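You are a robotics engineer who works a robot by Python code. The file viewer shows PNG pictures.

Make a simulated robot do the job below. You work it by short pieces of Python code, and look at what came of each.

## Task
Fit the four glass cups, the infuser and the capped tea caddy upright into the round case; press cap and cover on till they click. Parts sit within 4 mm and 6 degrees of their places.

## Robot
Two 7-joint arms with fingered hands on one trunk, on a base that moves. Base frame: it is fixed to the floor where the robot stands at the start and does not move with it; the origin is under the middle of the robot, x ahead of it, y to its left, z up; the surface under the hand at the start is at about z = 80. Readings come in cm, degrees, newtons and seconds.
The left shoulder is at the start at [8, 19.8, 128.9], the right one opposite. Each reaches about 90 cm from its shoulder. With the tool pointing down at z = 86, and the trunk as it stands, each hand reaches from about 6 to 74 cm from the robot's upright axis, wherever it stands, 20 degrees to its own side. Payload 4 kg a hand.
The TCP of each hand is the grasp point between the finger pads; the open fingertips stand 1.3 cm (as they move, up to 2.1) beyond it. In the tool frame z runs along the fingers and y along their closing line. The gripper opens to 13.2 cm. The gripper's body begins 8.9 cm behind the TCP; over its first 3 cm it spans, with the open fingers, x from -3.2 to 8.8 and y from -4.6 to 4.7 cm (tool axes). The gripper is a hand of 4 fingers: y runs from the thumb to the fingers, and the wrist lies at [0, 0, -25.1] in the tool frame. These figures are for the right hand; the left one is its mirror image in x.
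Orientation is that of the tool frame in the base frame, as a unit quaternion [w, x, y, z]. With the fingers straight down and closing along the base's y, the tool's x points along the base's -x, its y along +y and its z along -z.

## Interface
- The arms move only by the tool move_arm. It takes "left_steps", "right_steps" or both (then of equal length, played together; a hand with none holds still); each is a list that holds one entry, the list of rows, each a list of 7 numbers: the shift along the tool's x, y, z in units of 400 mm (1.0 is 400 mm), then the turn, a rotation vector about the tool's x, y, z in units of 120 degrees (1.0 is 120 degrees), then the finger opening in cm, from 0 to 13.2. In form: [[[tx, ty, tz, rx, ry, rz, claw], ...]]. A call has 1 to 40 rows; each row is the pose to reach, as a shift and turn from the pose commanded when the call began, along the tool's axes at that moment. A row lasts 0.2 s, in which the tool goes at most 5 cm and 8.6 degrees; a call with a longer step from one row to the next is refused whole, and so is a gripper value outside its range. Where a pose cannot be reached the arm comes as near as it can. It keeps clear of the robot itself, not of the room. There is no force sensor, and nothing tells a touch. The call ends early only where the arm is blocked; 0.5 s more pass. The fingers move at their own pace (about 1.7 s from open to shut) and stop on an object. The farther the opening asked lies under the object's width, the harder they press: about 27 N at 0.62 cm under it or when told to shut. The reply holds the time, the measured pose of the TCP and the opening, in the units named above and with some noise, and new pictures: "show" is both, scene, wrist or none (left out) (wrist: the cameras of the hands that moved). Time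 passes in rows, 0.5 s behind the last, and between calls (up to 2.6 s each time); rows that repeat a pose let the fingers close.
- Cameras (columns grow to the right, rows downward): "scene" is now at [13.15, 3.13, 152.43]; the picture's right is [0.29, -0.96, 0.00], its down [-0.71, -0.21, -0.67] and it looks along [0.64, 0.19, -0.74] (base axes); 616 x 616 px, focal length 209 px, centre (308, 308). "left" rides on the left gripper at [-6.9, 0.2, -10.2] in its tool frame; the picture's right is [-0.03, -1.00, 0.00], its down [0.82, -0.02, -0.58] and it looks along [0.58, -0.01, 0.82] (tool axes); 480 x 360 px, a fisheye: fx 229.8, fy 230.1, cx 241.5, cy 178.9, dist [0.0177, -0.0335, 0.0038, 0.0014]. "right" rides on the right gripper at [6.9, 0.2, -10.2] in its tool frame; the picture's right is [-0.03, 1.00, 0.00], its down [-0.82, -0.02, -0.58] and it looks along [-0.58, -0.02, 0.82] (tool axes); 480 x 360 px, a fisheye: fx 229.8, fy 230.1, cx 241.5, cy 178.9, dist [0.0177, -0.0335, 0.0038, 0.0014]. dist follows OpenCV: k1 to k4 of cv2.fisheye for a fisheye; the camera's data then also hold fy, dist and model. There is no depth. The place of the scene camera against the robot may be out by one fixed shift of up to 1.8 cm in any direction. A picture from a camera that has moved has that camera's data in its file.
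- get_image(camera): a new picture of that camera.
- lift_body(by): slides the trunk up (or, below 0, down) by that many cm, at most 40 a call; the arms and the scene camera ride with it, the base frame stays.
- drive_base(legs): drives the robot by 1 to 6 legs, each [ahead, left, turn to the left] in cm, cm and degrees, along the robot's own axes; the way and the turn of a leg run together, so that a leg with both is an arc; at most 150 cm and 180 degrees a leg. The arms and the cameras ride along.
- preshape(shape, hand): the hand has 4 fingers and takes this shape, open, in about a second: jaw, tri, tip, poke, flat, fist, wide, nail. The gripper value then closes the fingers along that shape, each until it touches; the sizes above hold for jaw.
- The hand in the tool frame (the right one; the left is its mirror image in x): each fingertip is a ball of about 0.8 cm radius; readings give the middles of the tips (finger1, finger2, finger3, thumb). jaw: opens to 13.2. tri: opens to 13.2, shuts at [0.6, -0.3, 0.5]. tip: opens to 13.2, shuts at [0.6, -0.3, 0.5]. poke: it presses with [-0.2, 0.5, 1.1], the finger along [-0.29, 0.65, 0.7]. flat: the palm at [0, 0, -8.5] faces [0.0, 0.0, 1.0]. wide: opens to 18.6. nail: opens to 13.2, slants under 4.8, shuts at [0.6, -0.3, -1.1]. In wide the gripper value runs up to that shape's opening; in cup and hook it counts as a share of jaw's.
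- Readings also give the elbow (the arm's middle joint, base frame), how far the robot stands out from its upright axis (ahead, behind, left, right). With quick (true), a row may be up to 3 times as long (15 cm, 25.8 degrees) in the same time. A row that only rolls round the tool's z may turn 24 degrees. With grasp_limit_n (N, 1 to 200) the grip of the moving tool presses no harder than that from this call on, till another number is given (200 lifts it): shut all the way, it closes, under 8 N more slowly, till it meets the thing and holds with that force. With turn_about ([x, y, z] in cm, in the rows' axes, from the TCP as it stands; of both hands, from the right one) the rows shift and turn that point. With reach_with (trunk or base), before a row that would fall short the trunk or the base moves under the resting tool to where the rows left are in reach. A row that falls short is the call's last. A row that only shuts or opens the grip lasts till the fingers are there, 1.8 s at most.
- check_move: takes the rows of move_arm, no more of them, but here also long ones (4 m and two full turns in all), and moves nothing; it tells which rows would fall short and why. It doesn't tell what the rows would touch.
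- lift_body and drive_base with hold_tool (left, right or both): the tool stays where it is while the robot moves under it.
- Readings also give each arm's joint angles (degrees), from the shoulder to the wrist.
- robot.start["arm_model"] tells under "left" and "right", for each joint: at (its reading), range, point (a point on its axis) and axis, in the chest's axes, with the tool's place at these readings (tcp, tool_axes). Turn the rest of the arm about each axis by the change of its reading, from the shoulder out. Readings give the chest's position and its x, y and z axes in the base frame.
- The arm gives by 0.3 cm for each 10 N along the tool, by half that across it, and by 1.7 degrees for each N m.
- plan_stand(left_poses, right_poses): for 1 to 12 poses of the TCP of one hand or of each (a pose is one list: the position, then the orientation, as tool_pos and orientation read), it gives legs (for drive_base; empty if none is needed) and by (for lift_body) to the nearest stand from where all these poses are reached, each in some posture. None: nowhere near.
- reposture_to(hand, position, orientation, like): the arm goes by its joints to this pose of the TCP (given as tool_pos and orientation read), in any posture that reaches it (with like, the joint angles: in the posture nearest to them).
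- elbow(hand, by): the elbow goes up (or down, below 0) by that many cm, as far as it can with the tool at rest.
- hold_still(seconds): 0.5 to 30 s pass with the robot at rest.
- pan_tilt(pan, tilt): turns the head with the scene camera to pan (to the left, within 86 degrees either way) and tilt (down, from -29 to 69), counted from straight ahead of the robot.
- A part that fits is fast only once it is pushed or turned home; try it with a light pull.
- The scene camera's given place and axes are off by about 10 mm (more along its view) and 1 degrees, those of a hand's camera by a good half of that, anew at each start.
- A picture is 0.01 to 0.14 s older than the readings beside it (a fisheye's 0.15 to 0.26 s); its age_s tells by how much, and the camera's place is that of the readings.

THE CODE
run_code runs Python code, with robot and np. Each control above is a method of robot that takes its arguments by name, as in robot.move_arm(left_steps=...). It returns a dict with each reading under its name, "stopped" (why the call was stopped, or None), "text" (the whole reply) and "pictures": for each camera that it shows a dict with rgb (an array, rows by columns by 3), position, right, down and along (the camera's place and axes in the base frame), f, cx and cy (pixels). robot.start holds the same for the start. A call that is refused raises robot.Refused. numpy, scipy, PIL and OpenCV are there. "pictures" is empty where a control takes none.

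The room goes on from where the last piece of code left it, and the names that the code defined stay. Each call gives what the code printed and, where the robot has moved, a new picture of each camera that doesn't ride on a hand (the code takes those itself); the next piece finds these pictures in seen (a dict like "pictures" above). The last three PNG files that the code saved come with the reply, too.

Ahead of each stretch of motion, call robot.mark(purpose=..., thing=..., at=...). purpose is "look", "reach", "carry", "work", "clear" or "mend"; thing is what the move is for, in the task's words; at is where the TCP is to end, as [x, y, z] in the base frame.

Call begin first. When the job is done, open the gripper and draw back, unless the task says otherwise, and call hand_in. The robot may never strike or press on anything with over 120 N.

Request:
begin()

```text
The code runs in /workdir/runs/start0.
time: 0.0
left_tool_pos: [40.88, 48.82, 98.66]
left_orientation: [-0.001, -0.001, 1.0, -0.001]
left_grip_width: 13.2
left_shape: jaw
left_fingertips: [[-1.75, 7.46, 0.47], [1.84, 7.4, 0.47], [1.81, -7.41, 0.49], [-1.82, -7.43, 0.46]]
left_joint angles: [41.7, -8.1, 87.6, 38.7, 105.8, 164.0, 154.1]
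left_elbow: [19.1, 29.61, 112.81]
right_tool_pos: [63.54, 3.23, 101.28]
right_orientation: [-0.001, 0.001, 1.0, 0.0]
right_grip_width: 13.2
right_shape: jaw
right_fingertips: [[1.81, 7.38, 0.57], [-1.79, 7.47, 0.5], [-1.69, -7.37, 0.51], [1.86, -7.42, 0.52]]
right_joint angles: [-22.3, 68.0, -15.0, 65.3, 105.2, 164.5, 37.6]
right_elbow: [36.79, -7.8, 115.28]
trunk travel left (down, up): [-69.8, 14.2]
robot x, y, heading: [-0.19, 0.12, -0.0]
stands out: [69.7, 27.5, 57.1, 28.4]
chest position: [0.41, 0.24, 128.88]
chest axes: [[1.0, 0.0, -0.0028], [0.0, 1.0, -0.0015], [0.0028, 0.0015, 1.0]]
head pan, tilt: [16.6, 47.6]
at 0 s; pictures: scene
```

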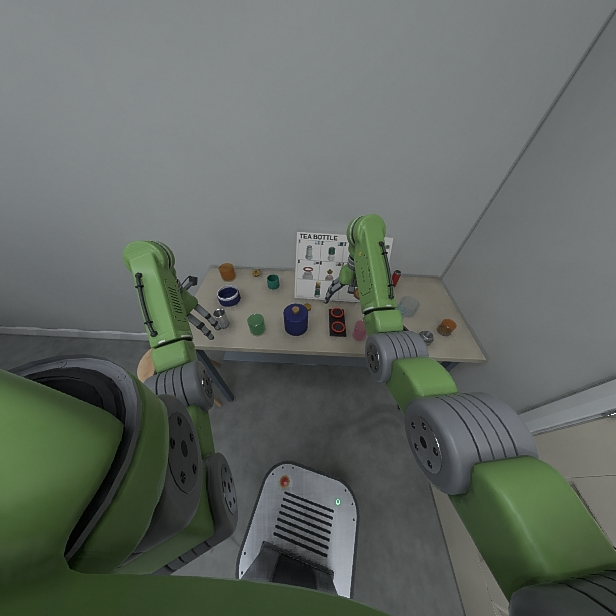

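```python
import numpy as np, cv2
from PIL import Image
print(robot.start.keys())
print(robot.start['text'] if 'text' in robot.start else '')
def save(name, a, crop=None, s=1):
    if crop: a=a[crop[1]:crop[3],crop[0]:crop[2]]
    if s!=1: a=cv2.resize(a,None,fx=s,fy=s,interpolation=cv2.INTER_CUBIC)
    Image.fromarray(a).save(name)
sc=robot.get_image(camera='scene')
print(sc.keys())
P=sc['pictures']['scene']
print({k:v for k,v in P.items() if k!='rgb'})
save('sc.png',P['rgb'],(180,210,500,380),4)
for c in ['left','right']:
    r=robot.get_image(camera=c)
    Q=r['pictures'][c]
    print({k:v for k,v in Q.items() if k!='rgb'})
    save(c+'.png',Q['rgb'],None,2)
```

```text
dict_keys(['stopped', 'text', 'time', 'left_tool_pos', 'left_orientation', 'left_grip_width', 'left_shape', 'left_fingertips', 'left_joint angles', 'left_elbow', 'right_tool_pos', 'right_orientation', 'right_grip_width', 'right_shape', 'right_fingertips', 'right_joint angles', 'right_elbow', 'trunk travel left (down, up)', 'robot x, y, heading', 'stands out', 'chest position', 'chest axes', 'head pan, tilt', 'pictures', 'arm_model'])
time: 0.0
left_tool_pos: [40.88, 48.82, 98.66]
left_orientation: [-0.001, -0.001, 1.0, -0.001]
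left_grip_width: 13.2
left_shape: jaw
left_fingertips: [[-1.75, 7.46, 0.47], [1.84, 7.4, 0.47], [1.81, -7.41, 0.49], [-1.82, -7.43, 0.46]]
left_joint angles: [41.7, -8.1, 87.6, 38.7, 105.8, 164.0, 154.1]
left_elbow: [19.1, 29.61, 112.81]
right_tool_pos: [63.54, 3.23, 101.28]
right_orientation: [-0.001, 0.001, 1.0, 0.0]
right_grip_width: 13.2
right_shape: jaw
right_fingertips: [[1.81, 7.38, 0.57], [-1.79, 7.47, 0.5], [-1.69, -7.37, 0.51], [1.86, -7.42, 0.52]]
right_joint angles: [-22.3, 68.0, -15.0, 65.3, 105.2, 164.5, 37.6]
right_elbow: [36.79, -7.8, 115.28]
trunk travel left (down, up): [-69.8, 14.2]
robot x, y, heading: [-0.19, 0.12, -0.0]
stands out: [69.7, 27.5, 57.1, 28.4]
chest position: [0.41, 0.24, 128.88]
chest axes: [[1.0, 0.0, -0.0028], [0.0, 1.0, -0.0015], [0.0028, 0.0015, 1.0]]
head pan, tilt: [16.6, 47.6]
dict_keys(['stopped', 'text', 'taken', 'pictures'])
{'position': array([ 13.15,   3.13, 152.43]), 'right': array([ 2.855e-01, -9.584e-01,  6.000e-04]), 'down': array([-0.7094, -0.2118, -0.6722]), 'along': array([ 0.6444,  0.1914, -0.7404]), 'f': 208.9, 'cx': 308.0, 'cy': 308.0, 'age_s': 0.054}
{'position': array([ 47.66,  48.92, 108.77]), 'right': array([ 2.530e-02, -9.997e-01,  9.000e-04]), 'down': array([-0.8158, -0.0201,  0.5779]), 'along': array([-0.5777, -0.0153, -0.816 ]), 'f': 229.8, 'cx': 241.5, 'cy': 178.9, 'fy': 230.1, 'dist': array([ 0.0177, -0.0335,  0.0038,  0.0014]), 'model': 'fisheye', 'age_s': 0.194}
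{'position': array([ 56.81,   3.23, 111.51]), 'right': array([2.410e-02, 9.997e-01, 5.000e-04]), 'down': array([ 0.816 , -0.02  ,  0.5778]), 'along': array([ 0.5777, -0.0135, -0.8162]), 'f': 229.8, 'cx': 241.5, 'cy': 178.9, 'fy': 230.1, 'dist': array([ 0.0177, -0.0335,  0.0038,  0.0014]), 'model': 'fisheye', 'age_s': 0.184}
at 0 s; pictures: sc.png, left.png, right.png
```

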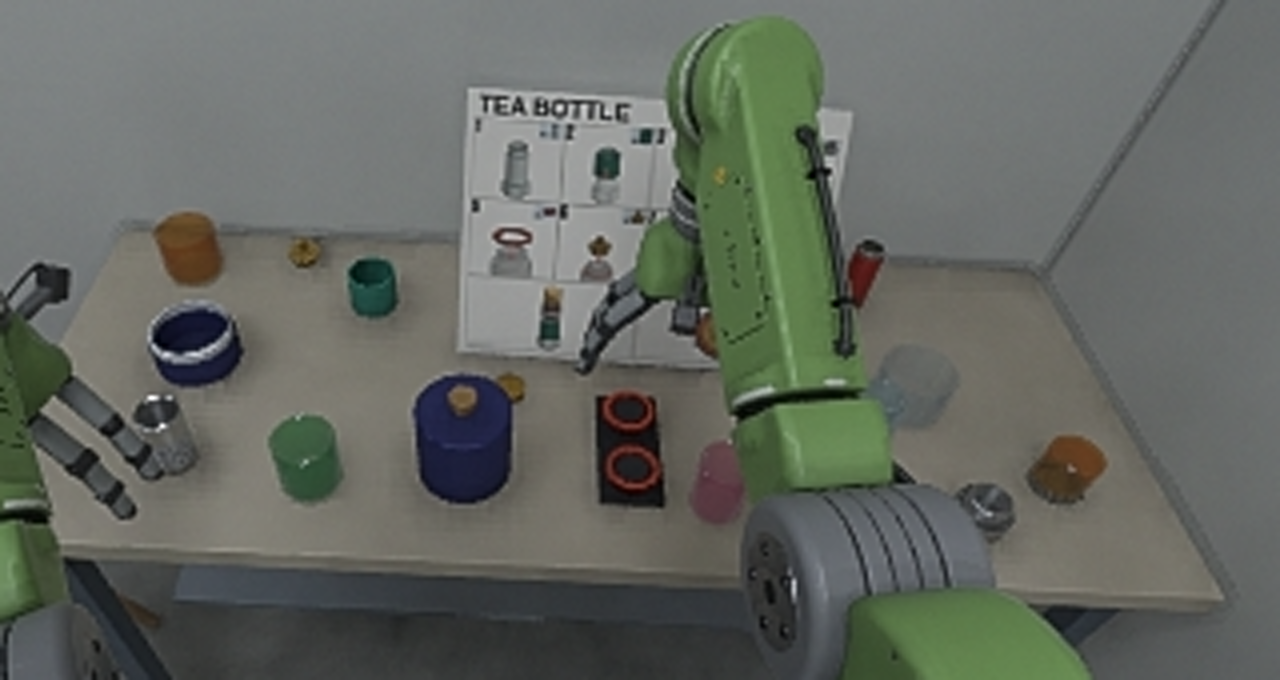

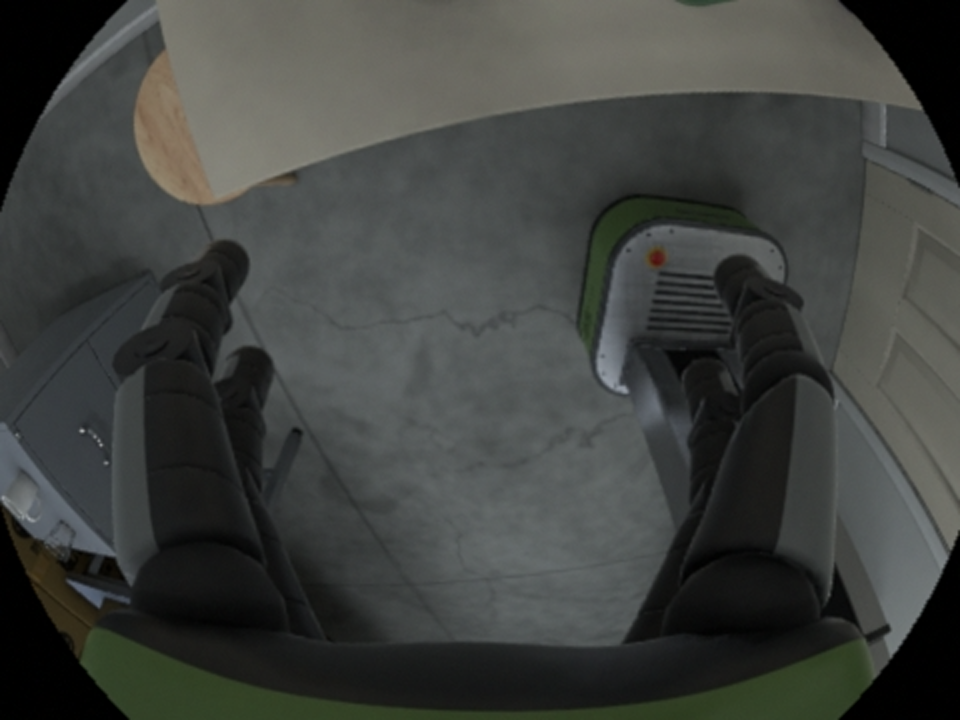

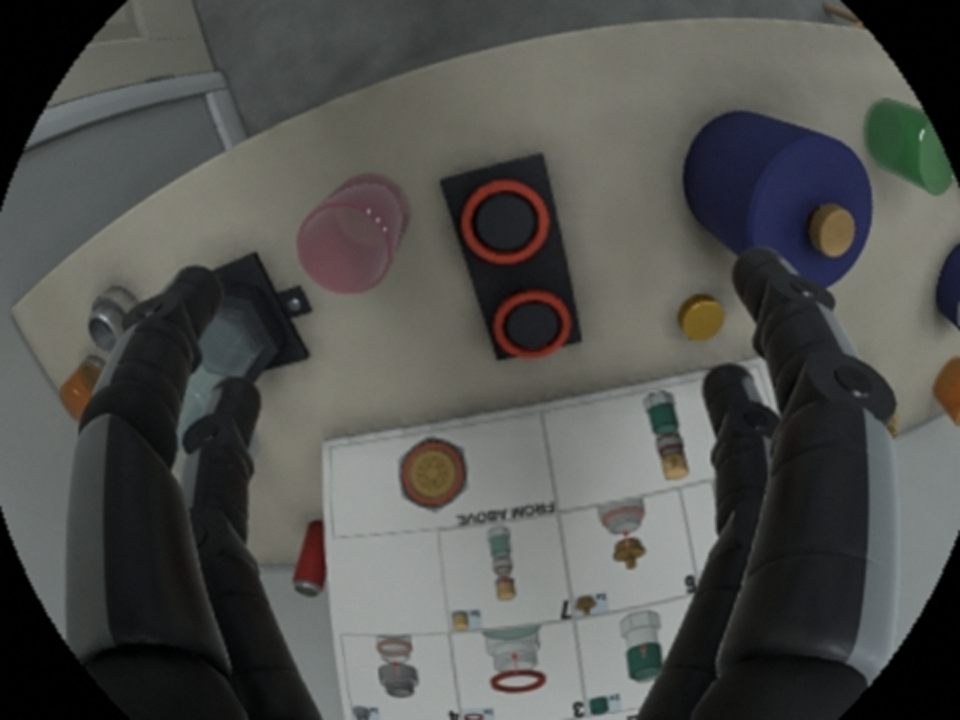

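```python
def grab(c,n=6):
    ims=[];Ps=[]
    for i in range(n):
        Q=robot.get_image(camera=c)['pictures'][c]
        ims.append(Q['rgb'].astype(np.float32));Ps.append(Q)
    Q=dict(Ps[-1]); Q['rgb']=np.clip(np.mean(ims,0)+.5,0,255).astype(np.uint8); Q['f32']=np.mean(ims,0)
    for k in ['position','right','down','along']:
        Q[k]=np.mean([p[k] for p in Ps],0)
    return Q
def enh(a,g=1.5):
    return np.clip(a.astype(np.float32)*g,0,255).astype(np.uint8)
import time
t=time.time()
S0=grab('scene',10); R0=grab('right',8)
print(time.time()-t)
save('a.png',enh(S0['rgb'],1.4),(195,250,325,350),10)
save('b.png',enh(S0['rgb'],1.4),(345,255,475,355),10)
save('c.png',enh(R0['rgb'][::-1,::-1].copy(),1.6),None,3)
print(robot.start['arm_model'])
```

```text
10.74199891090393
{'left': {'at': [41.67, -8.15, 87.58, 38.73, 105.78, 163.97, 154.08], 'range': [[-107.0, 107.0], [-66.0, 124.0], [-26.0, 95.0], [2.0, 147.0], [-164.0, 164.0], [-164.0, 164.0], [-172.0, 172.0]], 'point': [[7.61, 19.54, 10.07], [7.64, 19.56, 0.07], [5.9, 18.0, -16.57], [18.73, 29.42, -16.05], [26.43, 36.27, -14.59], [40.06, 48.41, -4.74], [40.09, 48.43, -11.74]], 'axis': [[-0.0028, -0.0015, 1.0], [0.6648, -0.747, 0.0008], [0.6648, -0.747, 0.0008], [0.6648, -0.747, 0.0008], [-0.6572, -0.5854, -0.4747], [-0.7811, -0.3795, 0.4958], [-0.0046, -0.002, 1.0]], 'slides': [False, False, False, False, False, False, False], 'tcp': [40.18, 48.46, -29.87], 'tool_axes': [[-1.0, 0.0, -0.0046], [0.0, 1.0, 0.002], [0.0046, 0.002, -1.0]]}, 'right': {'at': [-22.34, 67.97, -14.99, 65.32, 105.23, 164.49, 37.56], 'range': [[-107.0, 107.0], [-66.0, 124.0], [-26.0, 95.0], [2.0, 147.0], [-164.0, 164.0], [-164.0, 164.0], [-172.0, 172.0]], 'point': [[7.61, -19.96, 10.01], [7.64, -19.95, 0.01], [22.05, -14.02, -6.24], [36.48,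 -8.09, -13.43], [46.01, -4.18, -11.94], [62.88, 2.75, -2.04], [62.91, 2.77, -9.04]], 'axis': [[0.0028, 0.0015, -1.0], [0.38, -0.925, -0.0003], [0.38, -0.925, -0.0003], [0.38, -0.925, -0.0003], [0.813, 0.3339, 0.477], [0.6888, 0.529, -0.4957], [0.0047, 0.0023, -1.0]], 'slides': [False, False, False, False, False, False, False], 'tcp': [63.0, 2.81, -27.18], 'tool_axes': [[-1.0, 0.0, -0.0047], [0.0, 1.0, 0.0023], [0.0047, 0.0023, -1.0]]}}
at 0 s; pictures: a.png, b.png, c.png
```

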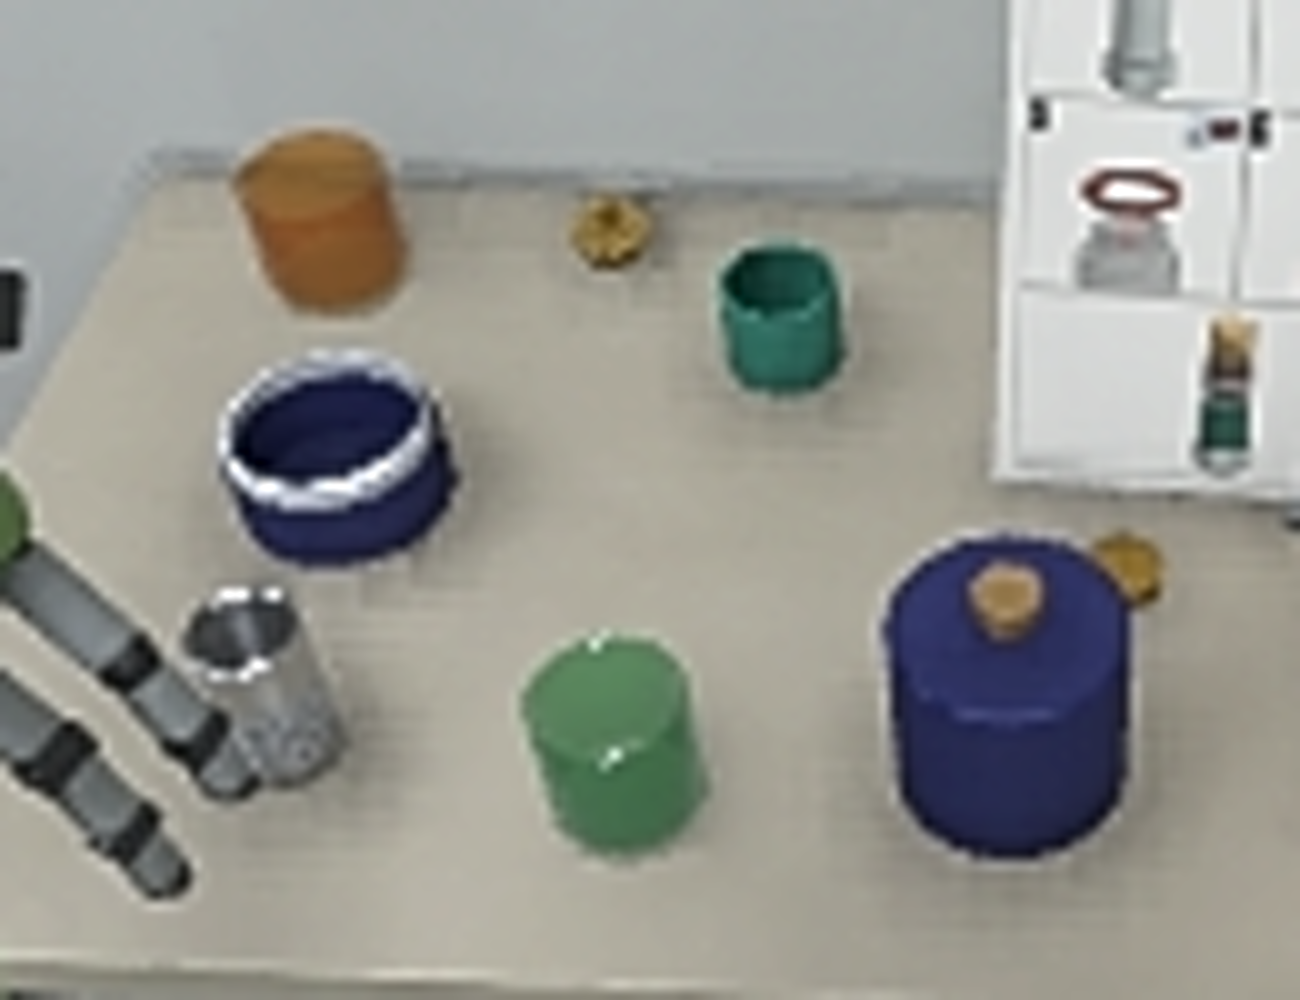

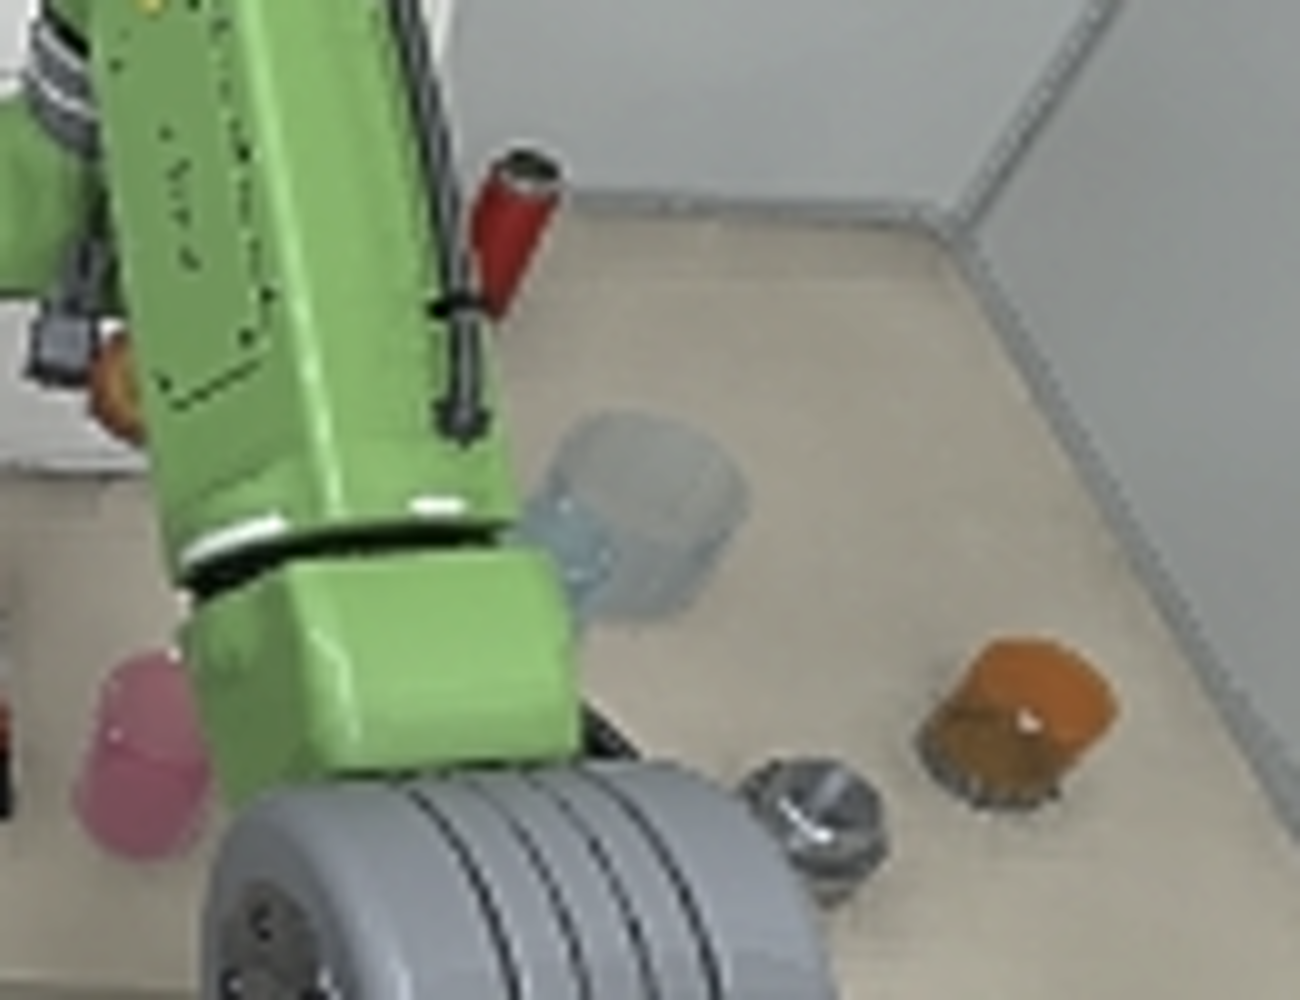

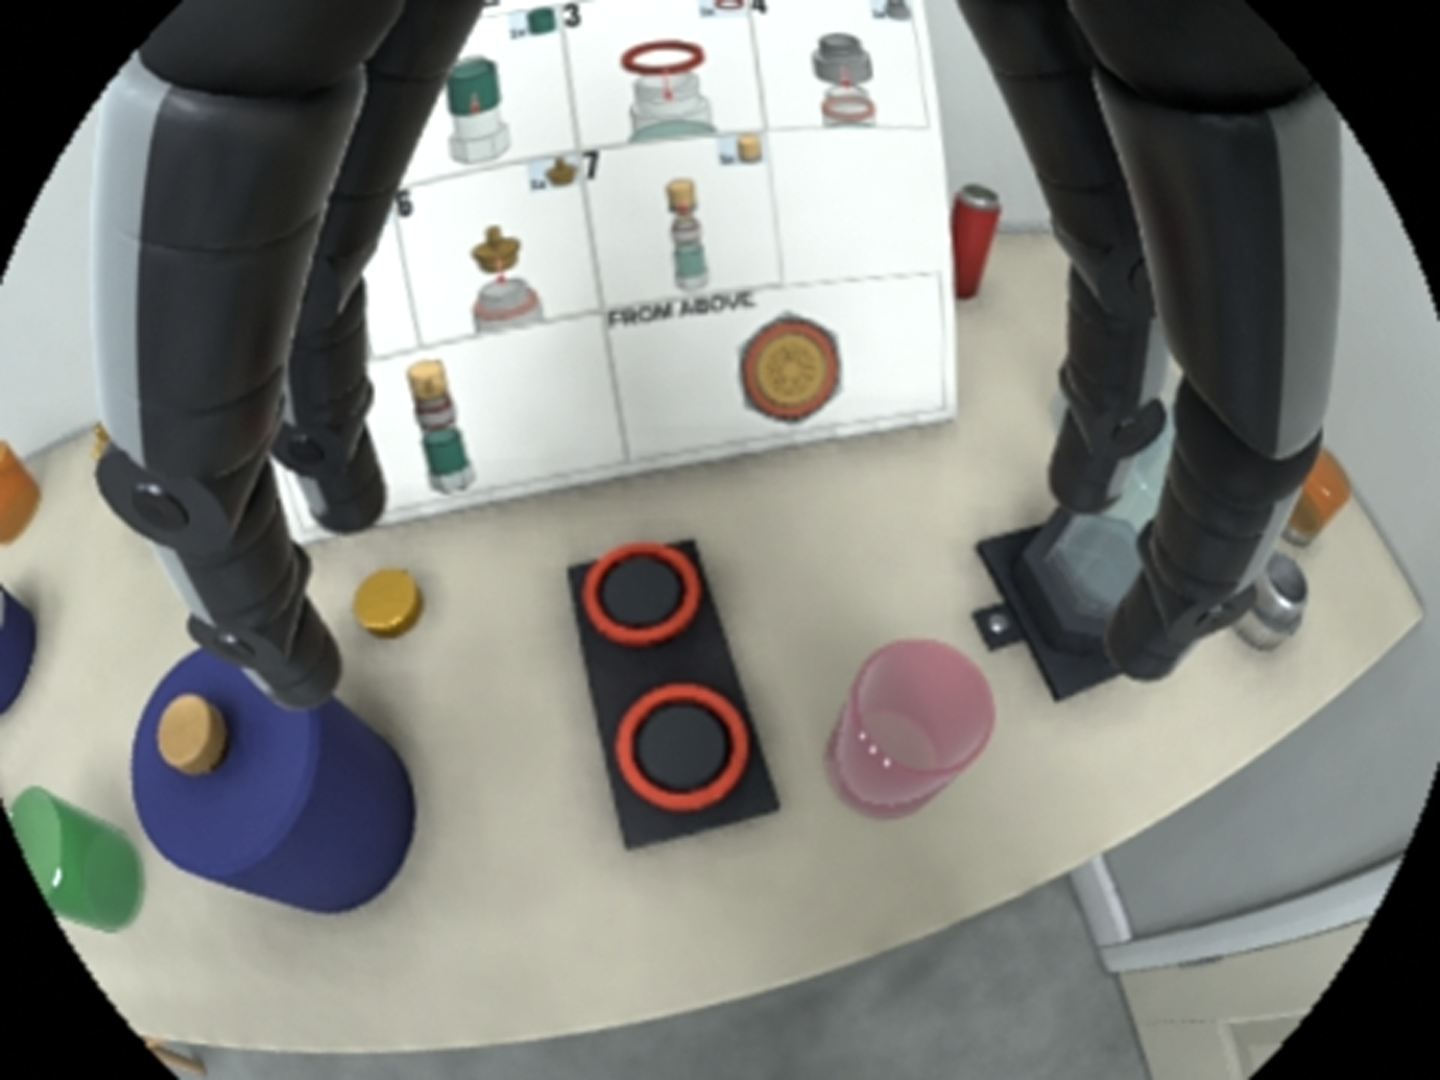

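```python
def ray(Q,u,v):
    u=np.asarray(u,float);v=np.asarray(v,float)
    if 'dist' in Q:
        x=(u-Q['cx'])/Q['f'];y=(v-Q['cy'])/Q['fy']
        td=np.hypot(x,y);th=td.copy();k=Q['dist']
        for i in range(10):
            t2=th*th
            th=th-(th*(1+k[0]*t2+k[1]*t2**2+k[2]*t2**3+k[3]*t2**4)-td)/(1+3*k[0]*t2+5*k[1]*t2**2+7*k[2]*t2**3+9*k[3]*t2**4)
        s=np.sin(th)/np.maximum(td,1e-9)
        d=np.stack([x*s,y*s,np.cos(th)],-1)
    else:
        d=np.stack([(u-Q['cx'])/Q['f'],(v-Q['cy'])/Q['f'],np.ones_like(u)],-1)
    M=np.array([Q['right'],Q['down'],Q['along']])
    d=d@M
    return d/np.linalg.norm(d,axis=-1,keepdims=True)
def proj(Q,X):
    X=np.asarray(X,float)
    M=np.array([Q['right'],Q['down'],Q['along']])
    c=(X-Q['position'])@np.linalg.inv(M)
    if 'dist' in Q:
        r=np.hypot(c[...,0],c[...,1]);th=np.arctan2(r,c[...,2]);k=Q['dist'];t2=th*th
        td=th*(1+k[0]*t2+k[1]*t2**2+k[2]*t2**3+k[3]*t2**4)
        s=td/np.maximum(r,1e-9)
        return np.stack([Q['cx']+Q['f']*c[...,0]*s,Q['cy']+Q['fy']*c[...,1]*s],-1)
    return np.stack([Q['cx']+Q['f']*c[...,0]/c[...,2],Q['cy']+Q['f']*c[...,1]/c[...,2]],-1)
def onz(Q,u,v,z):
    d=ray(Q,u,v);t=(z-Q['position'][2])/d[...,2]
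    return Q['position']+d*t[...,None]
def tri(obs):
    A=np.zeros((3,3));b=np.zeros(3)
    for Q,u,v in obs:
        d=ray(Q,u,v);M=np.eye(3)-np.outer(d,d);A+=M;b+=M@Q['position']
    X=np.linalg.solve(A,b)
    return X,[np.round(proj(Q,X)-[u,v],1) for Q,u,v in obs]
def ortho(Q,z,x0,x1,y0,y1,ppc=8,g=1.4,grid=10):
    xs=np.arange(x1,x0,-1/ppc);ys=np.arange(y1,y0,-1/ppc)
    X=np.stack(list(np.meshgrid(xs,ys,indexing='ij'))+[np.full((len(xs),len(ys)),z)],-1)
    uv=proj(Q,X).astype(np.float32)
    im=enh(cv2.remap(Q['rgb'],uv[...,0],uv[...,1],cv2.INTER_CUBIC),g).copy()
    if grid:
        for x in np.arange(np.ceil(x0/grid)*grid,x1,grid):
            r=int((x1-x)*ppc);im[r:r+1]=im[r:r+1]//2+np.array([0,0,127],np.uint8);cv2.putText(im,'%g'%x,(2,r-2),0,.45,(255,255,0),1)
        for y in np.arange(np.ceil(y0/grid)*grid,y1,grid):
            c=int((y1-y)*ppc);im[:,c:c+1]=im[:,c:c+1]//2+np.array([0,0,127],np.uint8);cv2.putText(im,'%g'%y,(c+2,12),0,.45,(255,255,0),1)
    return im
save('a.png',ortho(S0,80,30,125,-65,85))
save('b.png',ortho(R0,80,30,125,-65,85))
def rr(x,y): return (479-((x+.5)/3-.5),359-((y+.5)/3-.5))
def sa(x,y): return (195+(x+.5)/10-.5,250+(y+.5)/10-.5)
def sb(x,y): return (345+(x+.5)/10-.5,255+(y+.5)/10-.5)
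def s4(x,y): return (180+(x+.5)/4-.5,210+(y+.5)/4-.5)
print('knob',tri([(R0,*rr(188,734)),(S0,*sa(1007,590))]))
print('cap',tri([(R0,*rr(386,598)),(S0,*sa(1128,562))]))
print('tray corner',tri([(R0,*rr(627,848)),(S0,*s4(600,503))]))
print('tray corner',tri([(R0,*rr(779,806)),(S0,*s4(664,506))]))
print('ring',tri([(R0,*rr(683,746)),(S0,*s4(632,467))]))
print('ring',tri([(R0,*rr(641,593)),(S0,*s4(629,410))]))
print('caddy top',tri([(R0,*rr(979,193)),(S0,*sb(528,165))]))
print('table corner',tri([(R0,*rr(1424,612)),(S0,*s4(1222,598))]))
```

```text
knob (array([63.21635793, 22.89107998, 91.9578664 ]), [array([3.9, 5.7]), array([0.6, 1.9])])
cap (array([75.97546482, 21.81721476, 80.66639969]), [array([2.7, 3.9]), array([0.6, 1.6])])
tray corner (array([61.97054019,  7.63150403, 82.58952391]), [array([7.4, 0.9]), array([2.2, 0.9])])
tray corner (array([63.13699505,  1.38192254, 83.62226507]), [array([ 7.7, -1.9]), array([2.5, 0. ])])
ring (array([65.57944138,  5.23992885, 85.08596337]), [array([ 8.3, -0.1]), array([2.4, 0.6])])
ring (array([73.48323555,  7.1451106 , 84.25022173]), [array([6.7, 1.3]), array([2. , 0.9])])
caddy top (array([ 96.53514306, -14.20338452,  93.77414575]), [array([1.8, 2.5]), array([0.5, 1.2])])
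table corner (array([ 68.05554645, -48.4113458 ,  83.84409765]), [array([ 0.8, -3. ]), array([ 0.9, -1.7])])
at 0 s; pictures: a.png, b.png
```

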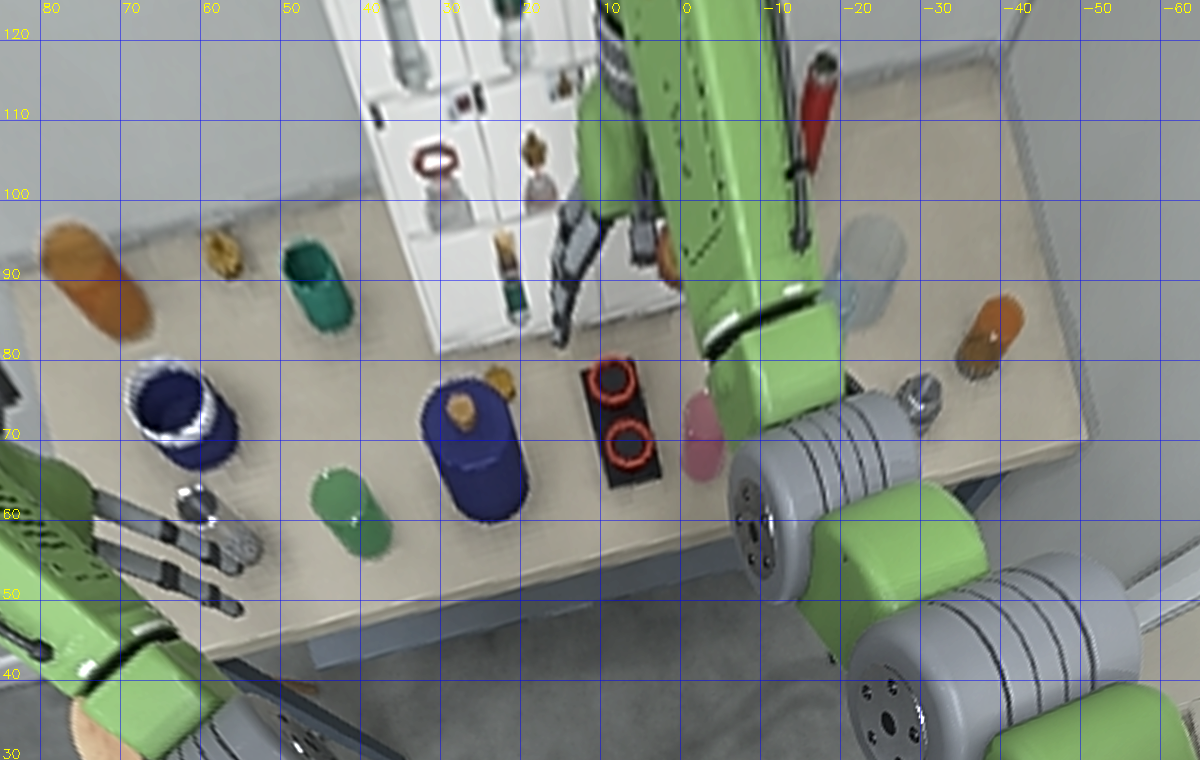

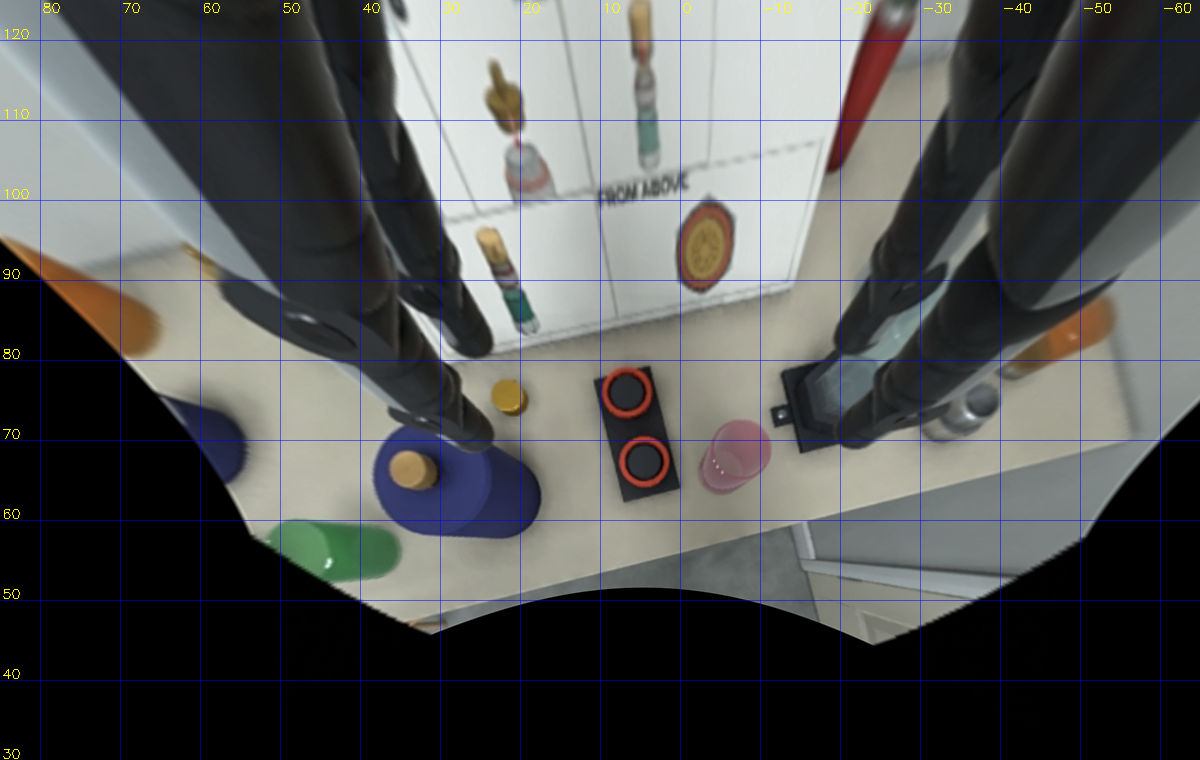

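```python
L0=grab('left',4)
save('a.png',enh(S0['rgb'],1.9),(120,320,616,616),3)
save('b.png',enh(L0['rgb'],1.9),None,3)
save('c.png',ortho(S0,0,-40,140,-110,130,ppc=5,g=2,grid=20))
```

```text
at 0 s; pictures: a.png, b.png, c.png
```

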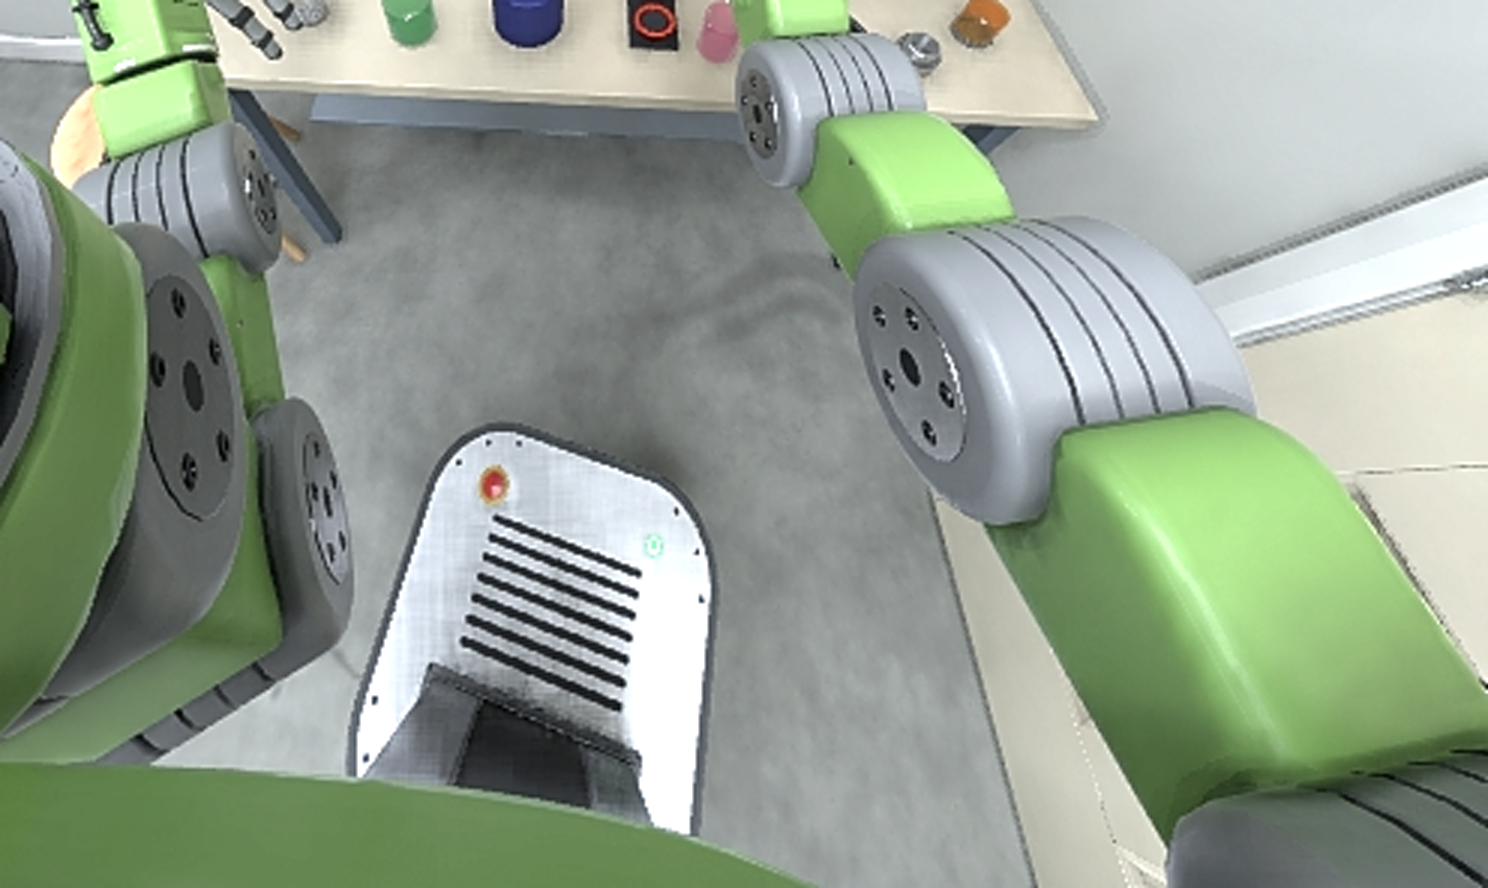

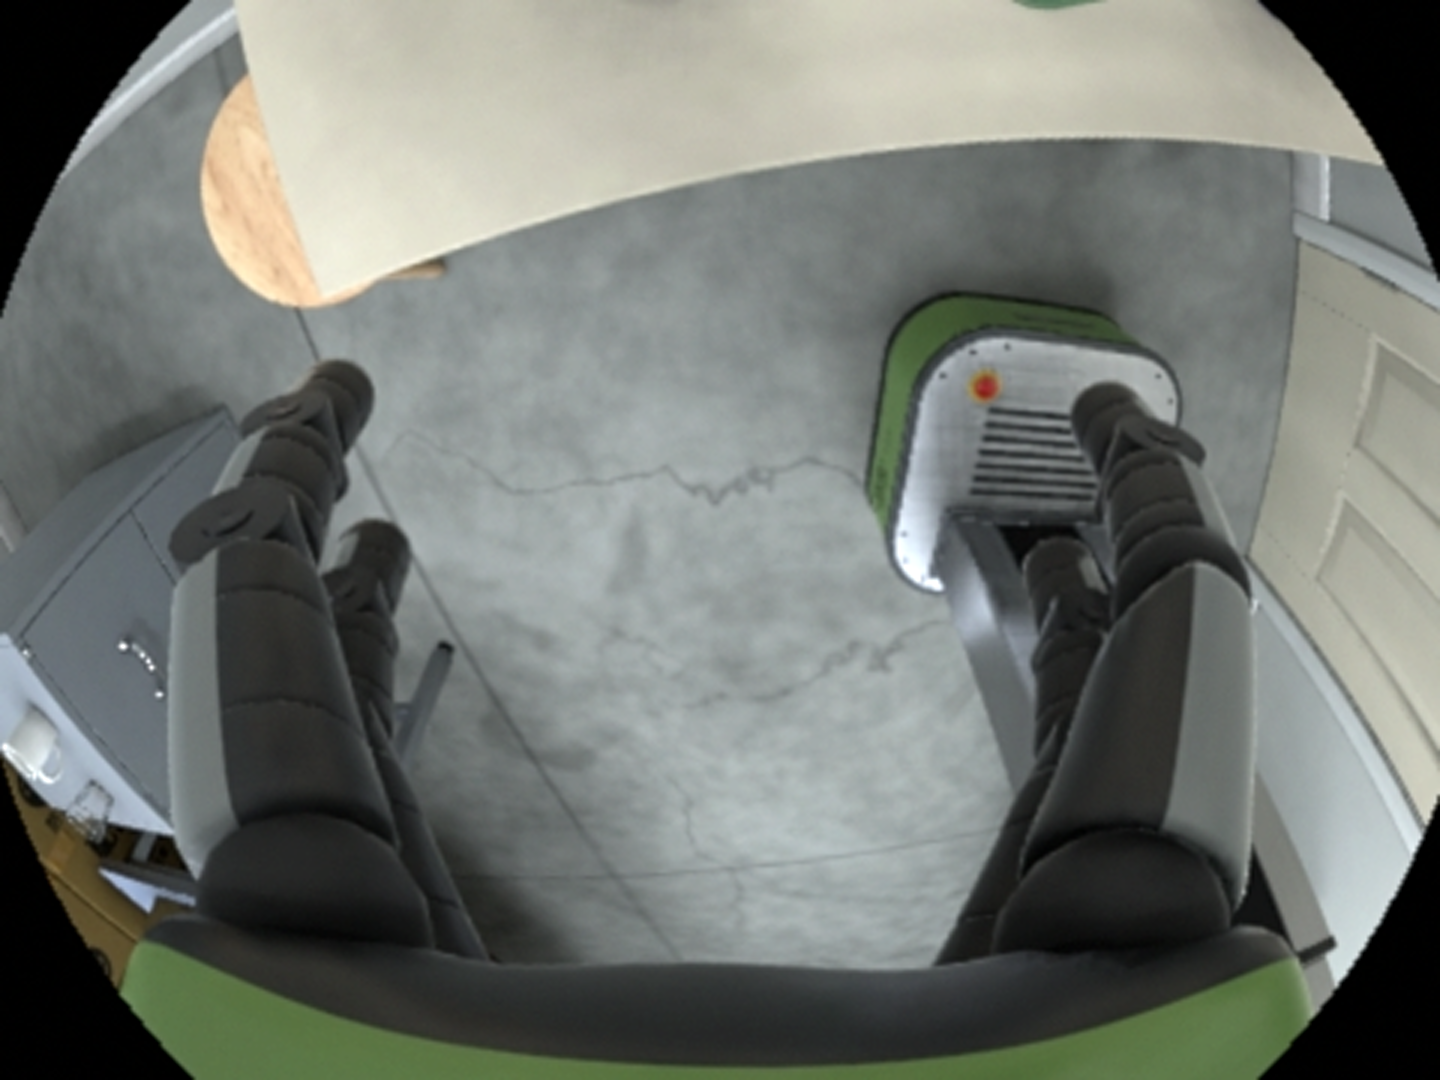

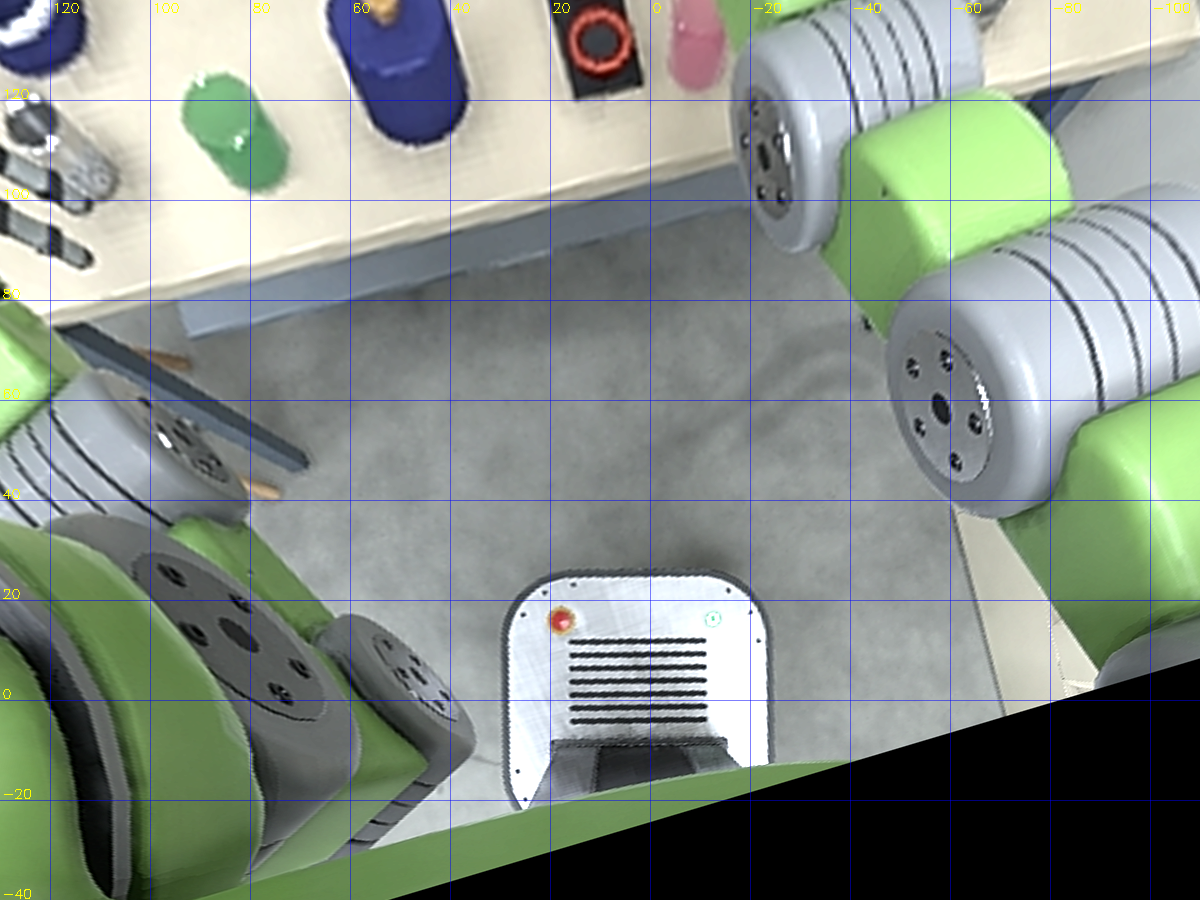

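```python
from scipy.spatial.transform import Rotation as Rot
from scipy.optimize import least_squares
def q2R(q): return Rot.from_quat([q[1],q[2],q[3],q[0]]).as_matrix()
def R2q(R):
    q=Rot.from_matrix(R).as_quat(); return np.array([q[3],q[0],q[1],q[2]])
st=robot.start
def sphere_outline(Q,C,r,n=60):
    d=C-Q['position'];D=np.linalg.norm(d);d=d/D
    a=np.cross(d,[0.3,0.5,0.8]);a/=np.linalg.norm(a);b=np.cross(d,a)
    t=np.linspace(0,2*np.pi,n);s=r/D
    return proj(Q,Q['position']+np.sqrt(1-s*s)*d+s*(np.cos(t)[:,None]*a+np.sin(t)[:,None]*b))
def overlay(Q,curves,crop=None,s=3,g=1.6,col=(255,255,0),dots=False,gam=1):
    a=Q['f32'] if 'f32' in Q else Q['rgb'].astype(np.float32)
    if crop is None: crop=(0,0,a.shape[1],a.shape[0])
    a=a[crop[1]:crop[3],crop[0]:crop[2]]
    a=cv2.resize(a,None,fx=s,fy=s,interpolation=cv2.INTER_CUBIC)
    im=np.clip(255*np.clip(a*g/255,0,1)**gam,0,255).astype(np.uint8).copy()
    for c in curves:
        p=((np.asarray(c)-crop[:2]+.5)*s-.5)
        if dots:
            for x in p: cv2.circle(im,(int(round(x[0])),int(round(x[1]))),1,col,-1)
        else: cv2.polylines(im,[np.round(p*16).astype(np.int32)],False,col,1,cv2.LINE_AA,4)
    return im
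for nm,Q,h in [('a.png',R0,'right'),('b.png',L0,'left')]:
    R=q2R(st[h+'_orientation']);p=np.array(st[h+'_tool_pos'])
    print(h,(Q['position']-p)@R,[np.round(Q[k]@R,4) for k in ['right','down','along']])
    cs=[sphere_outline(Q,p+R@np.array(t),.8) for t in st[h+'_fingertips']]
    save(nm,overlay(Q,cs,(60,100,420,240),4,gam=.7))
cs=[]
for h in ['left','right']:
    R=q2R(st[h+'_orientation']);p=np.array(st[h+'_tool_pos'])
    cs+=[sphere_outline(S0,p+R@np.array(t),.8) for t in st[h+'_fingertips']]
save('c.png',overlay(S0,cs,(170,270,360,350),8))
print(robot.get_image(camera='left')['text'], robot.get_image(camera='left')['taken'])
```

```text
right [  6.75043304  -0.01348043 -10.21651957] [array([-2.210e-02,  9.997e-01, -5.000e-04]), array([-0.8149, -0.0184, -0.5794]), array([-0.5794, -0.0123,  0.815 ])]
left [ -6.75993252   0.06622636 -10.12370616] [array([-0.0233, -0.9997,  0.0011]), array([ 0.817 , -0.0196, -0.5762]), array([ 0.5761, -0.0125,  0.8172])]
taken
at 0 s; pictures: a.png, b.png, c.png
```

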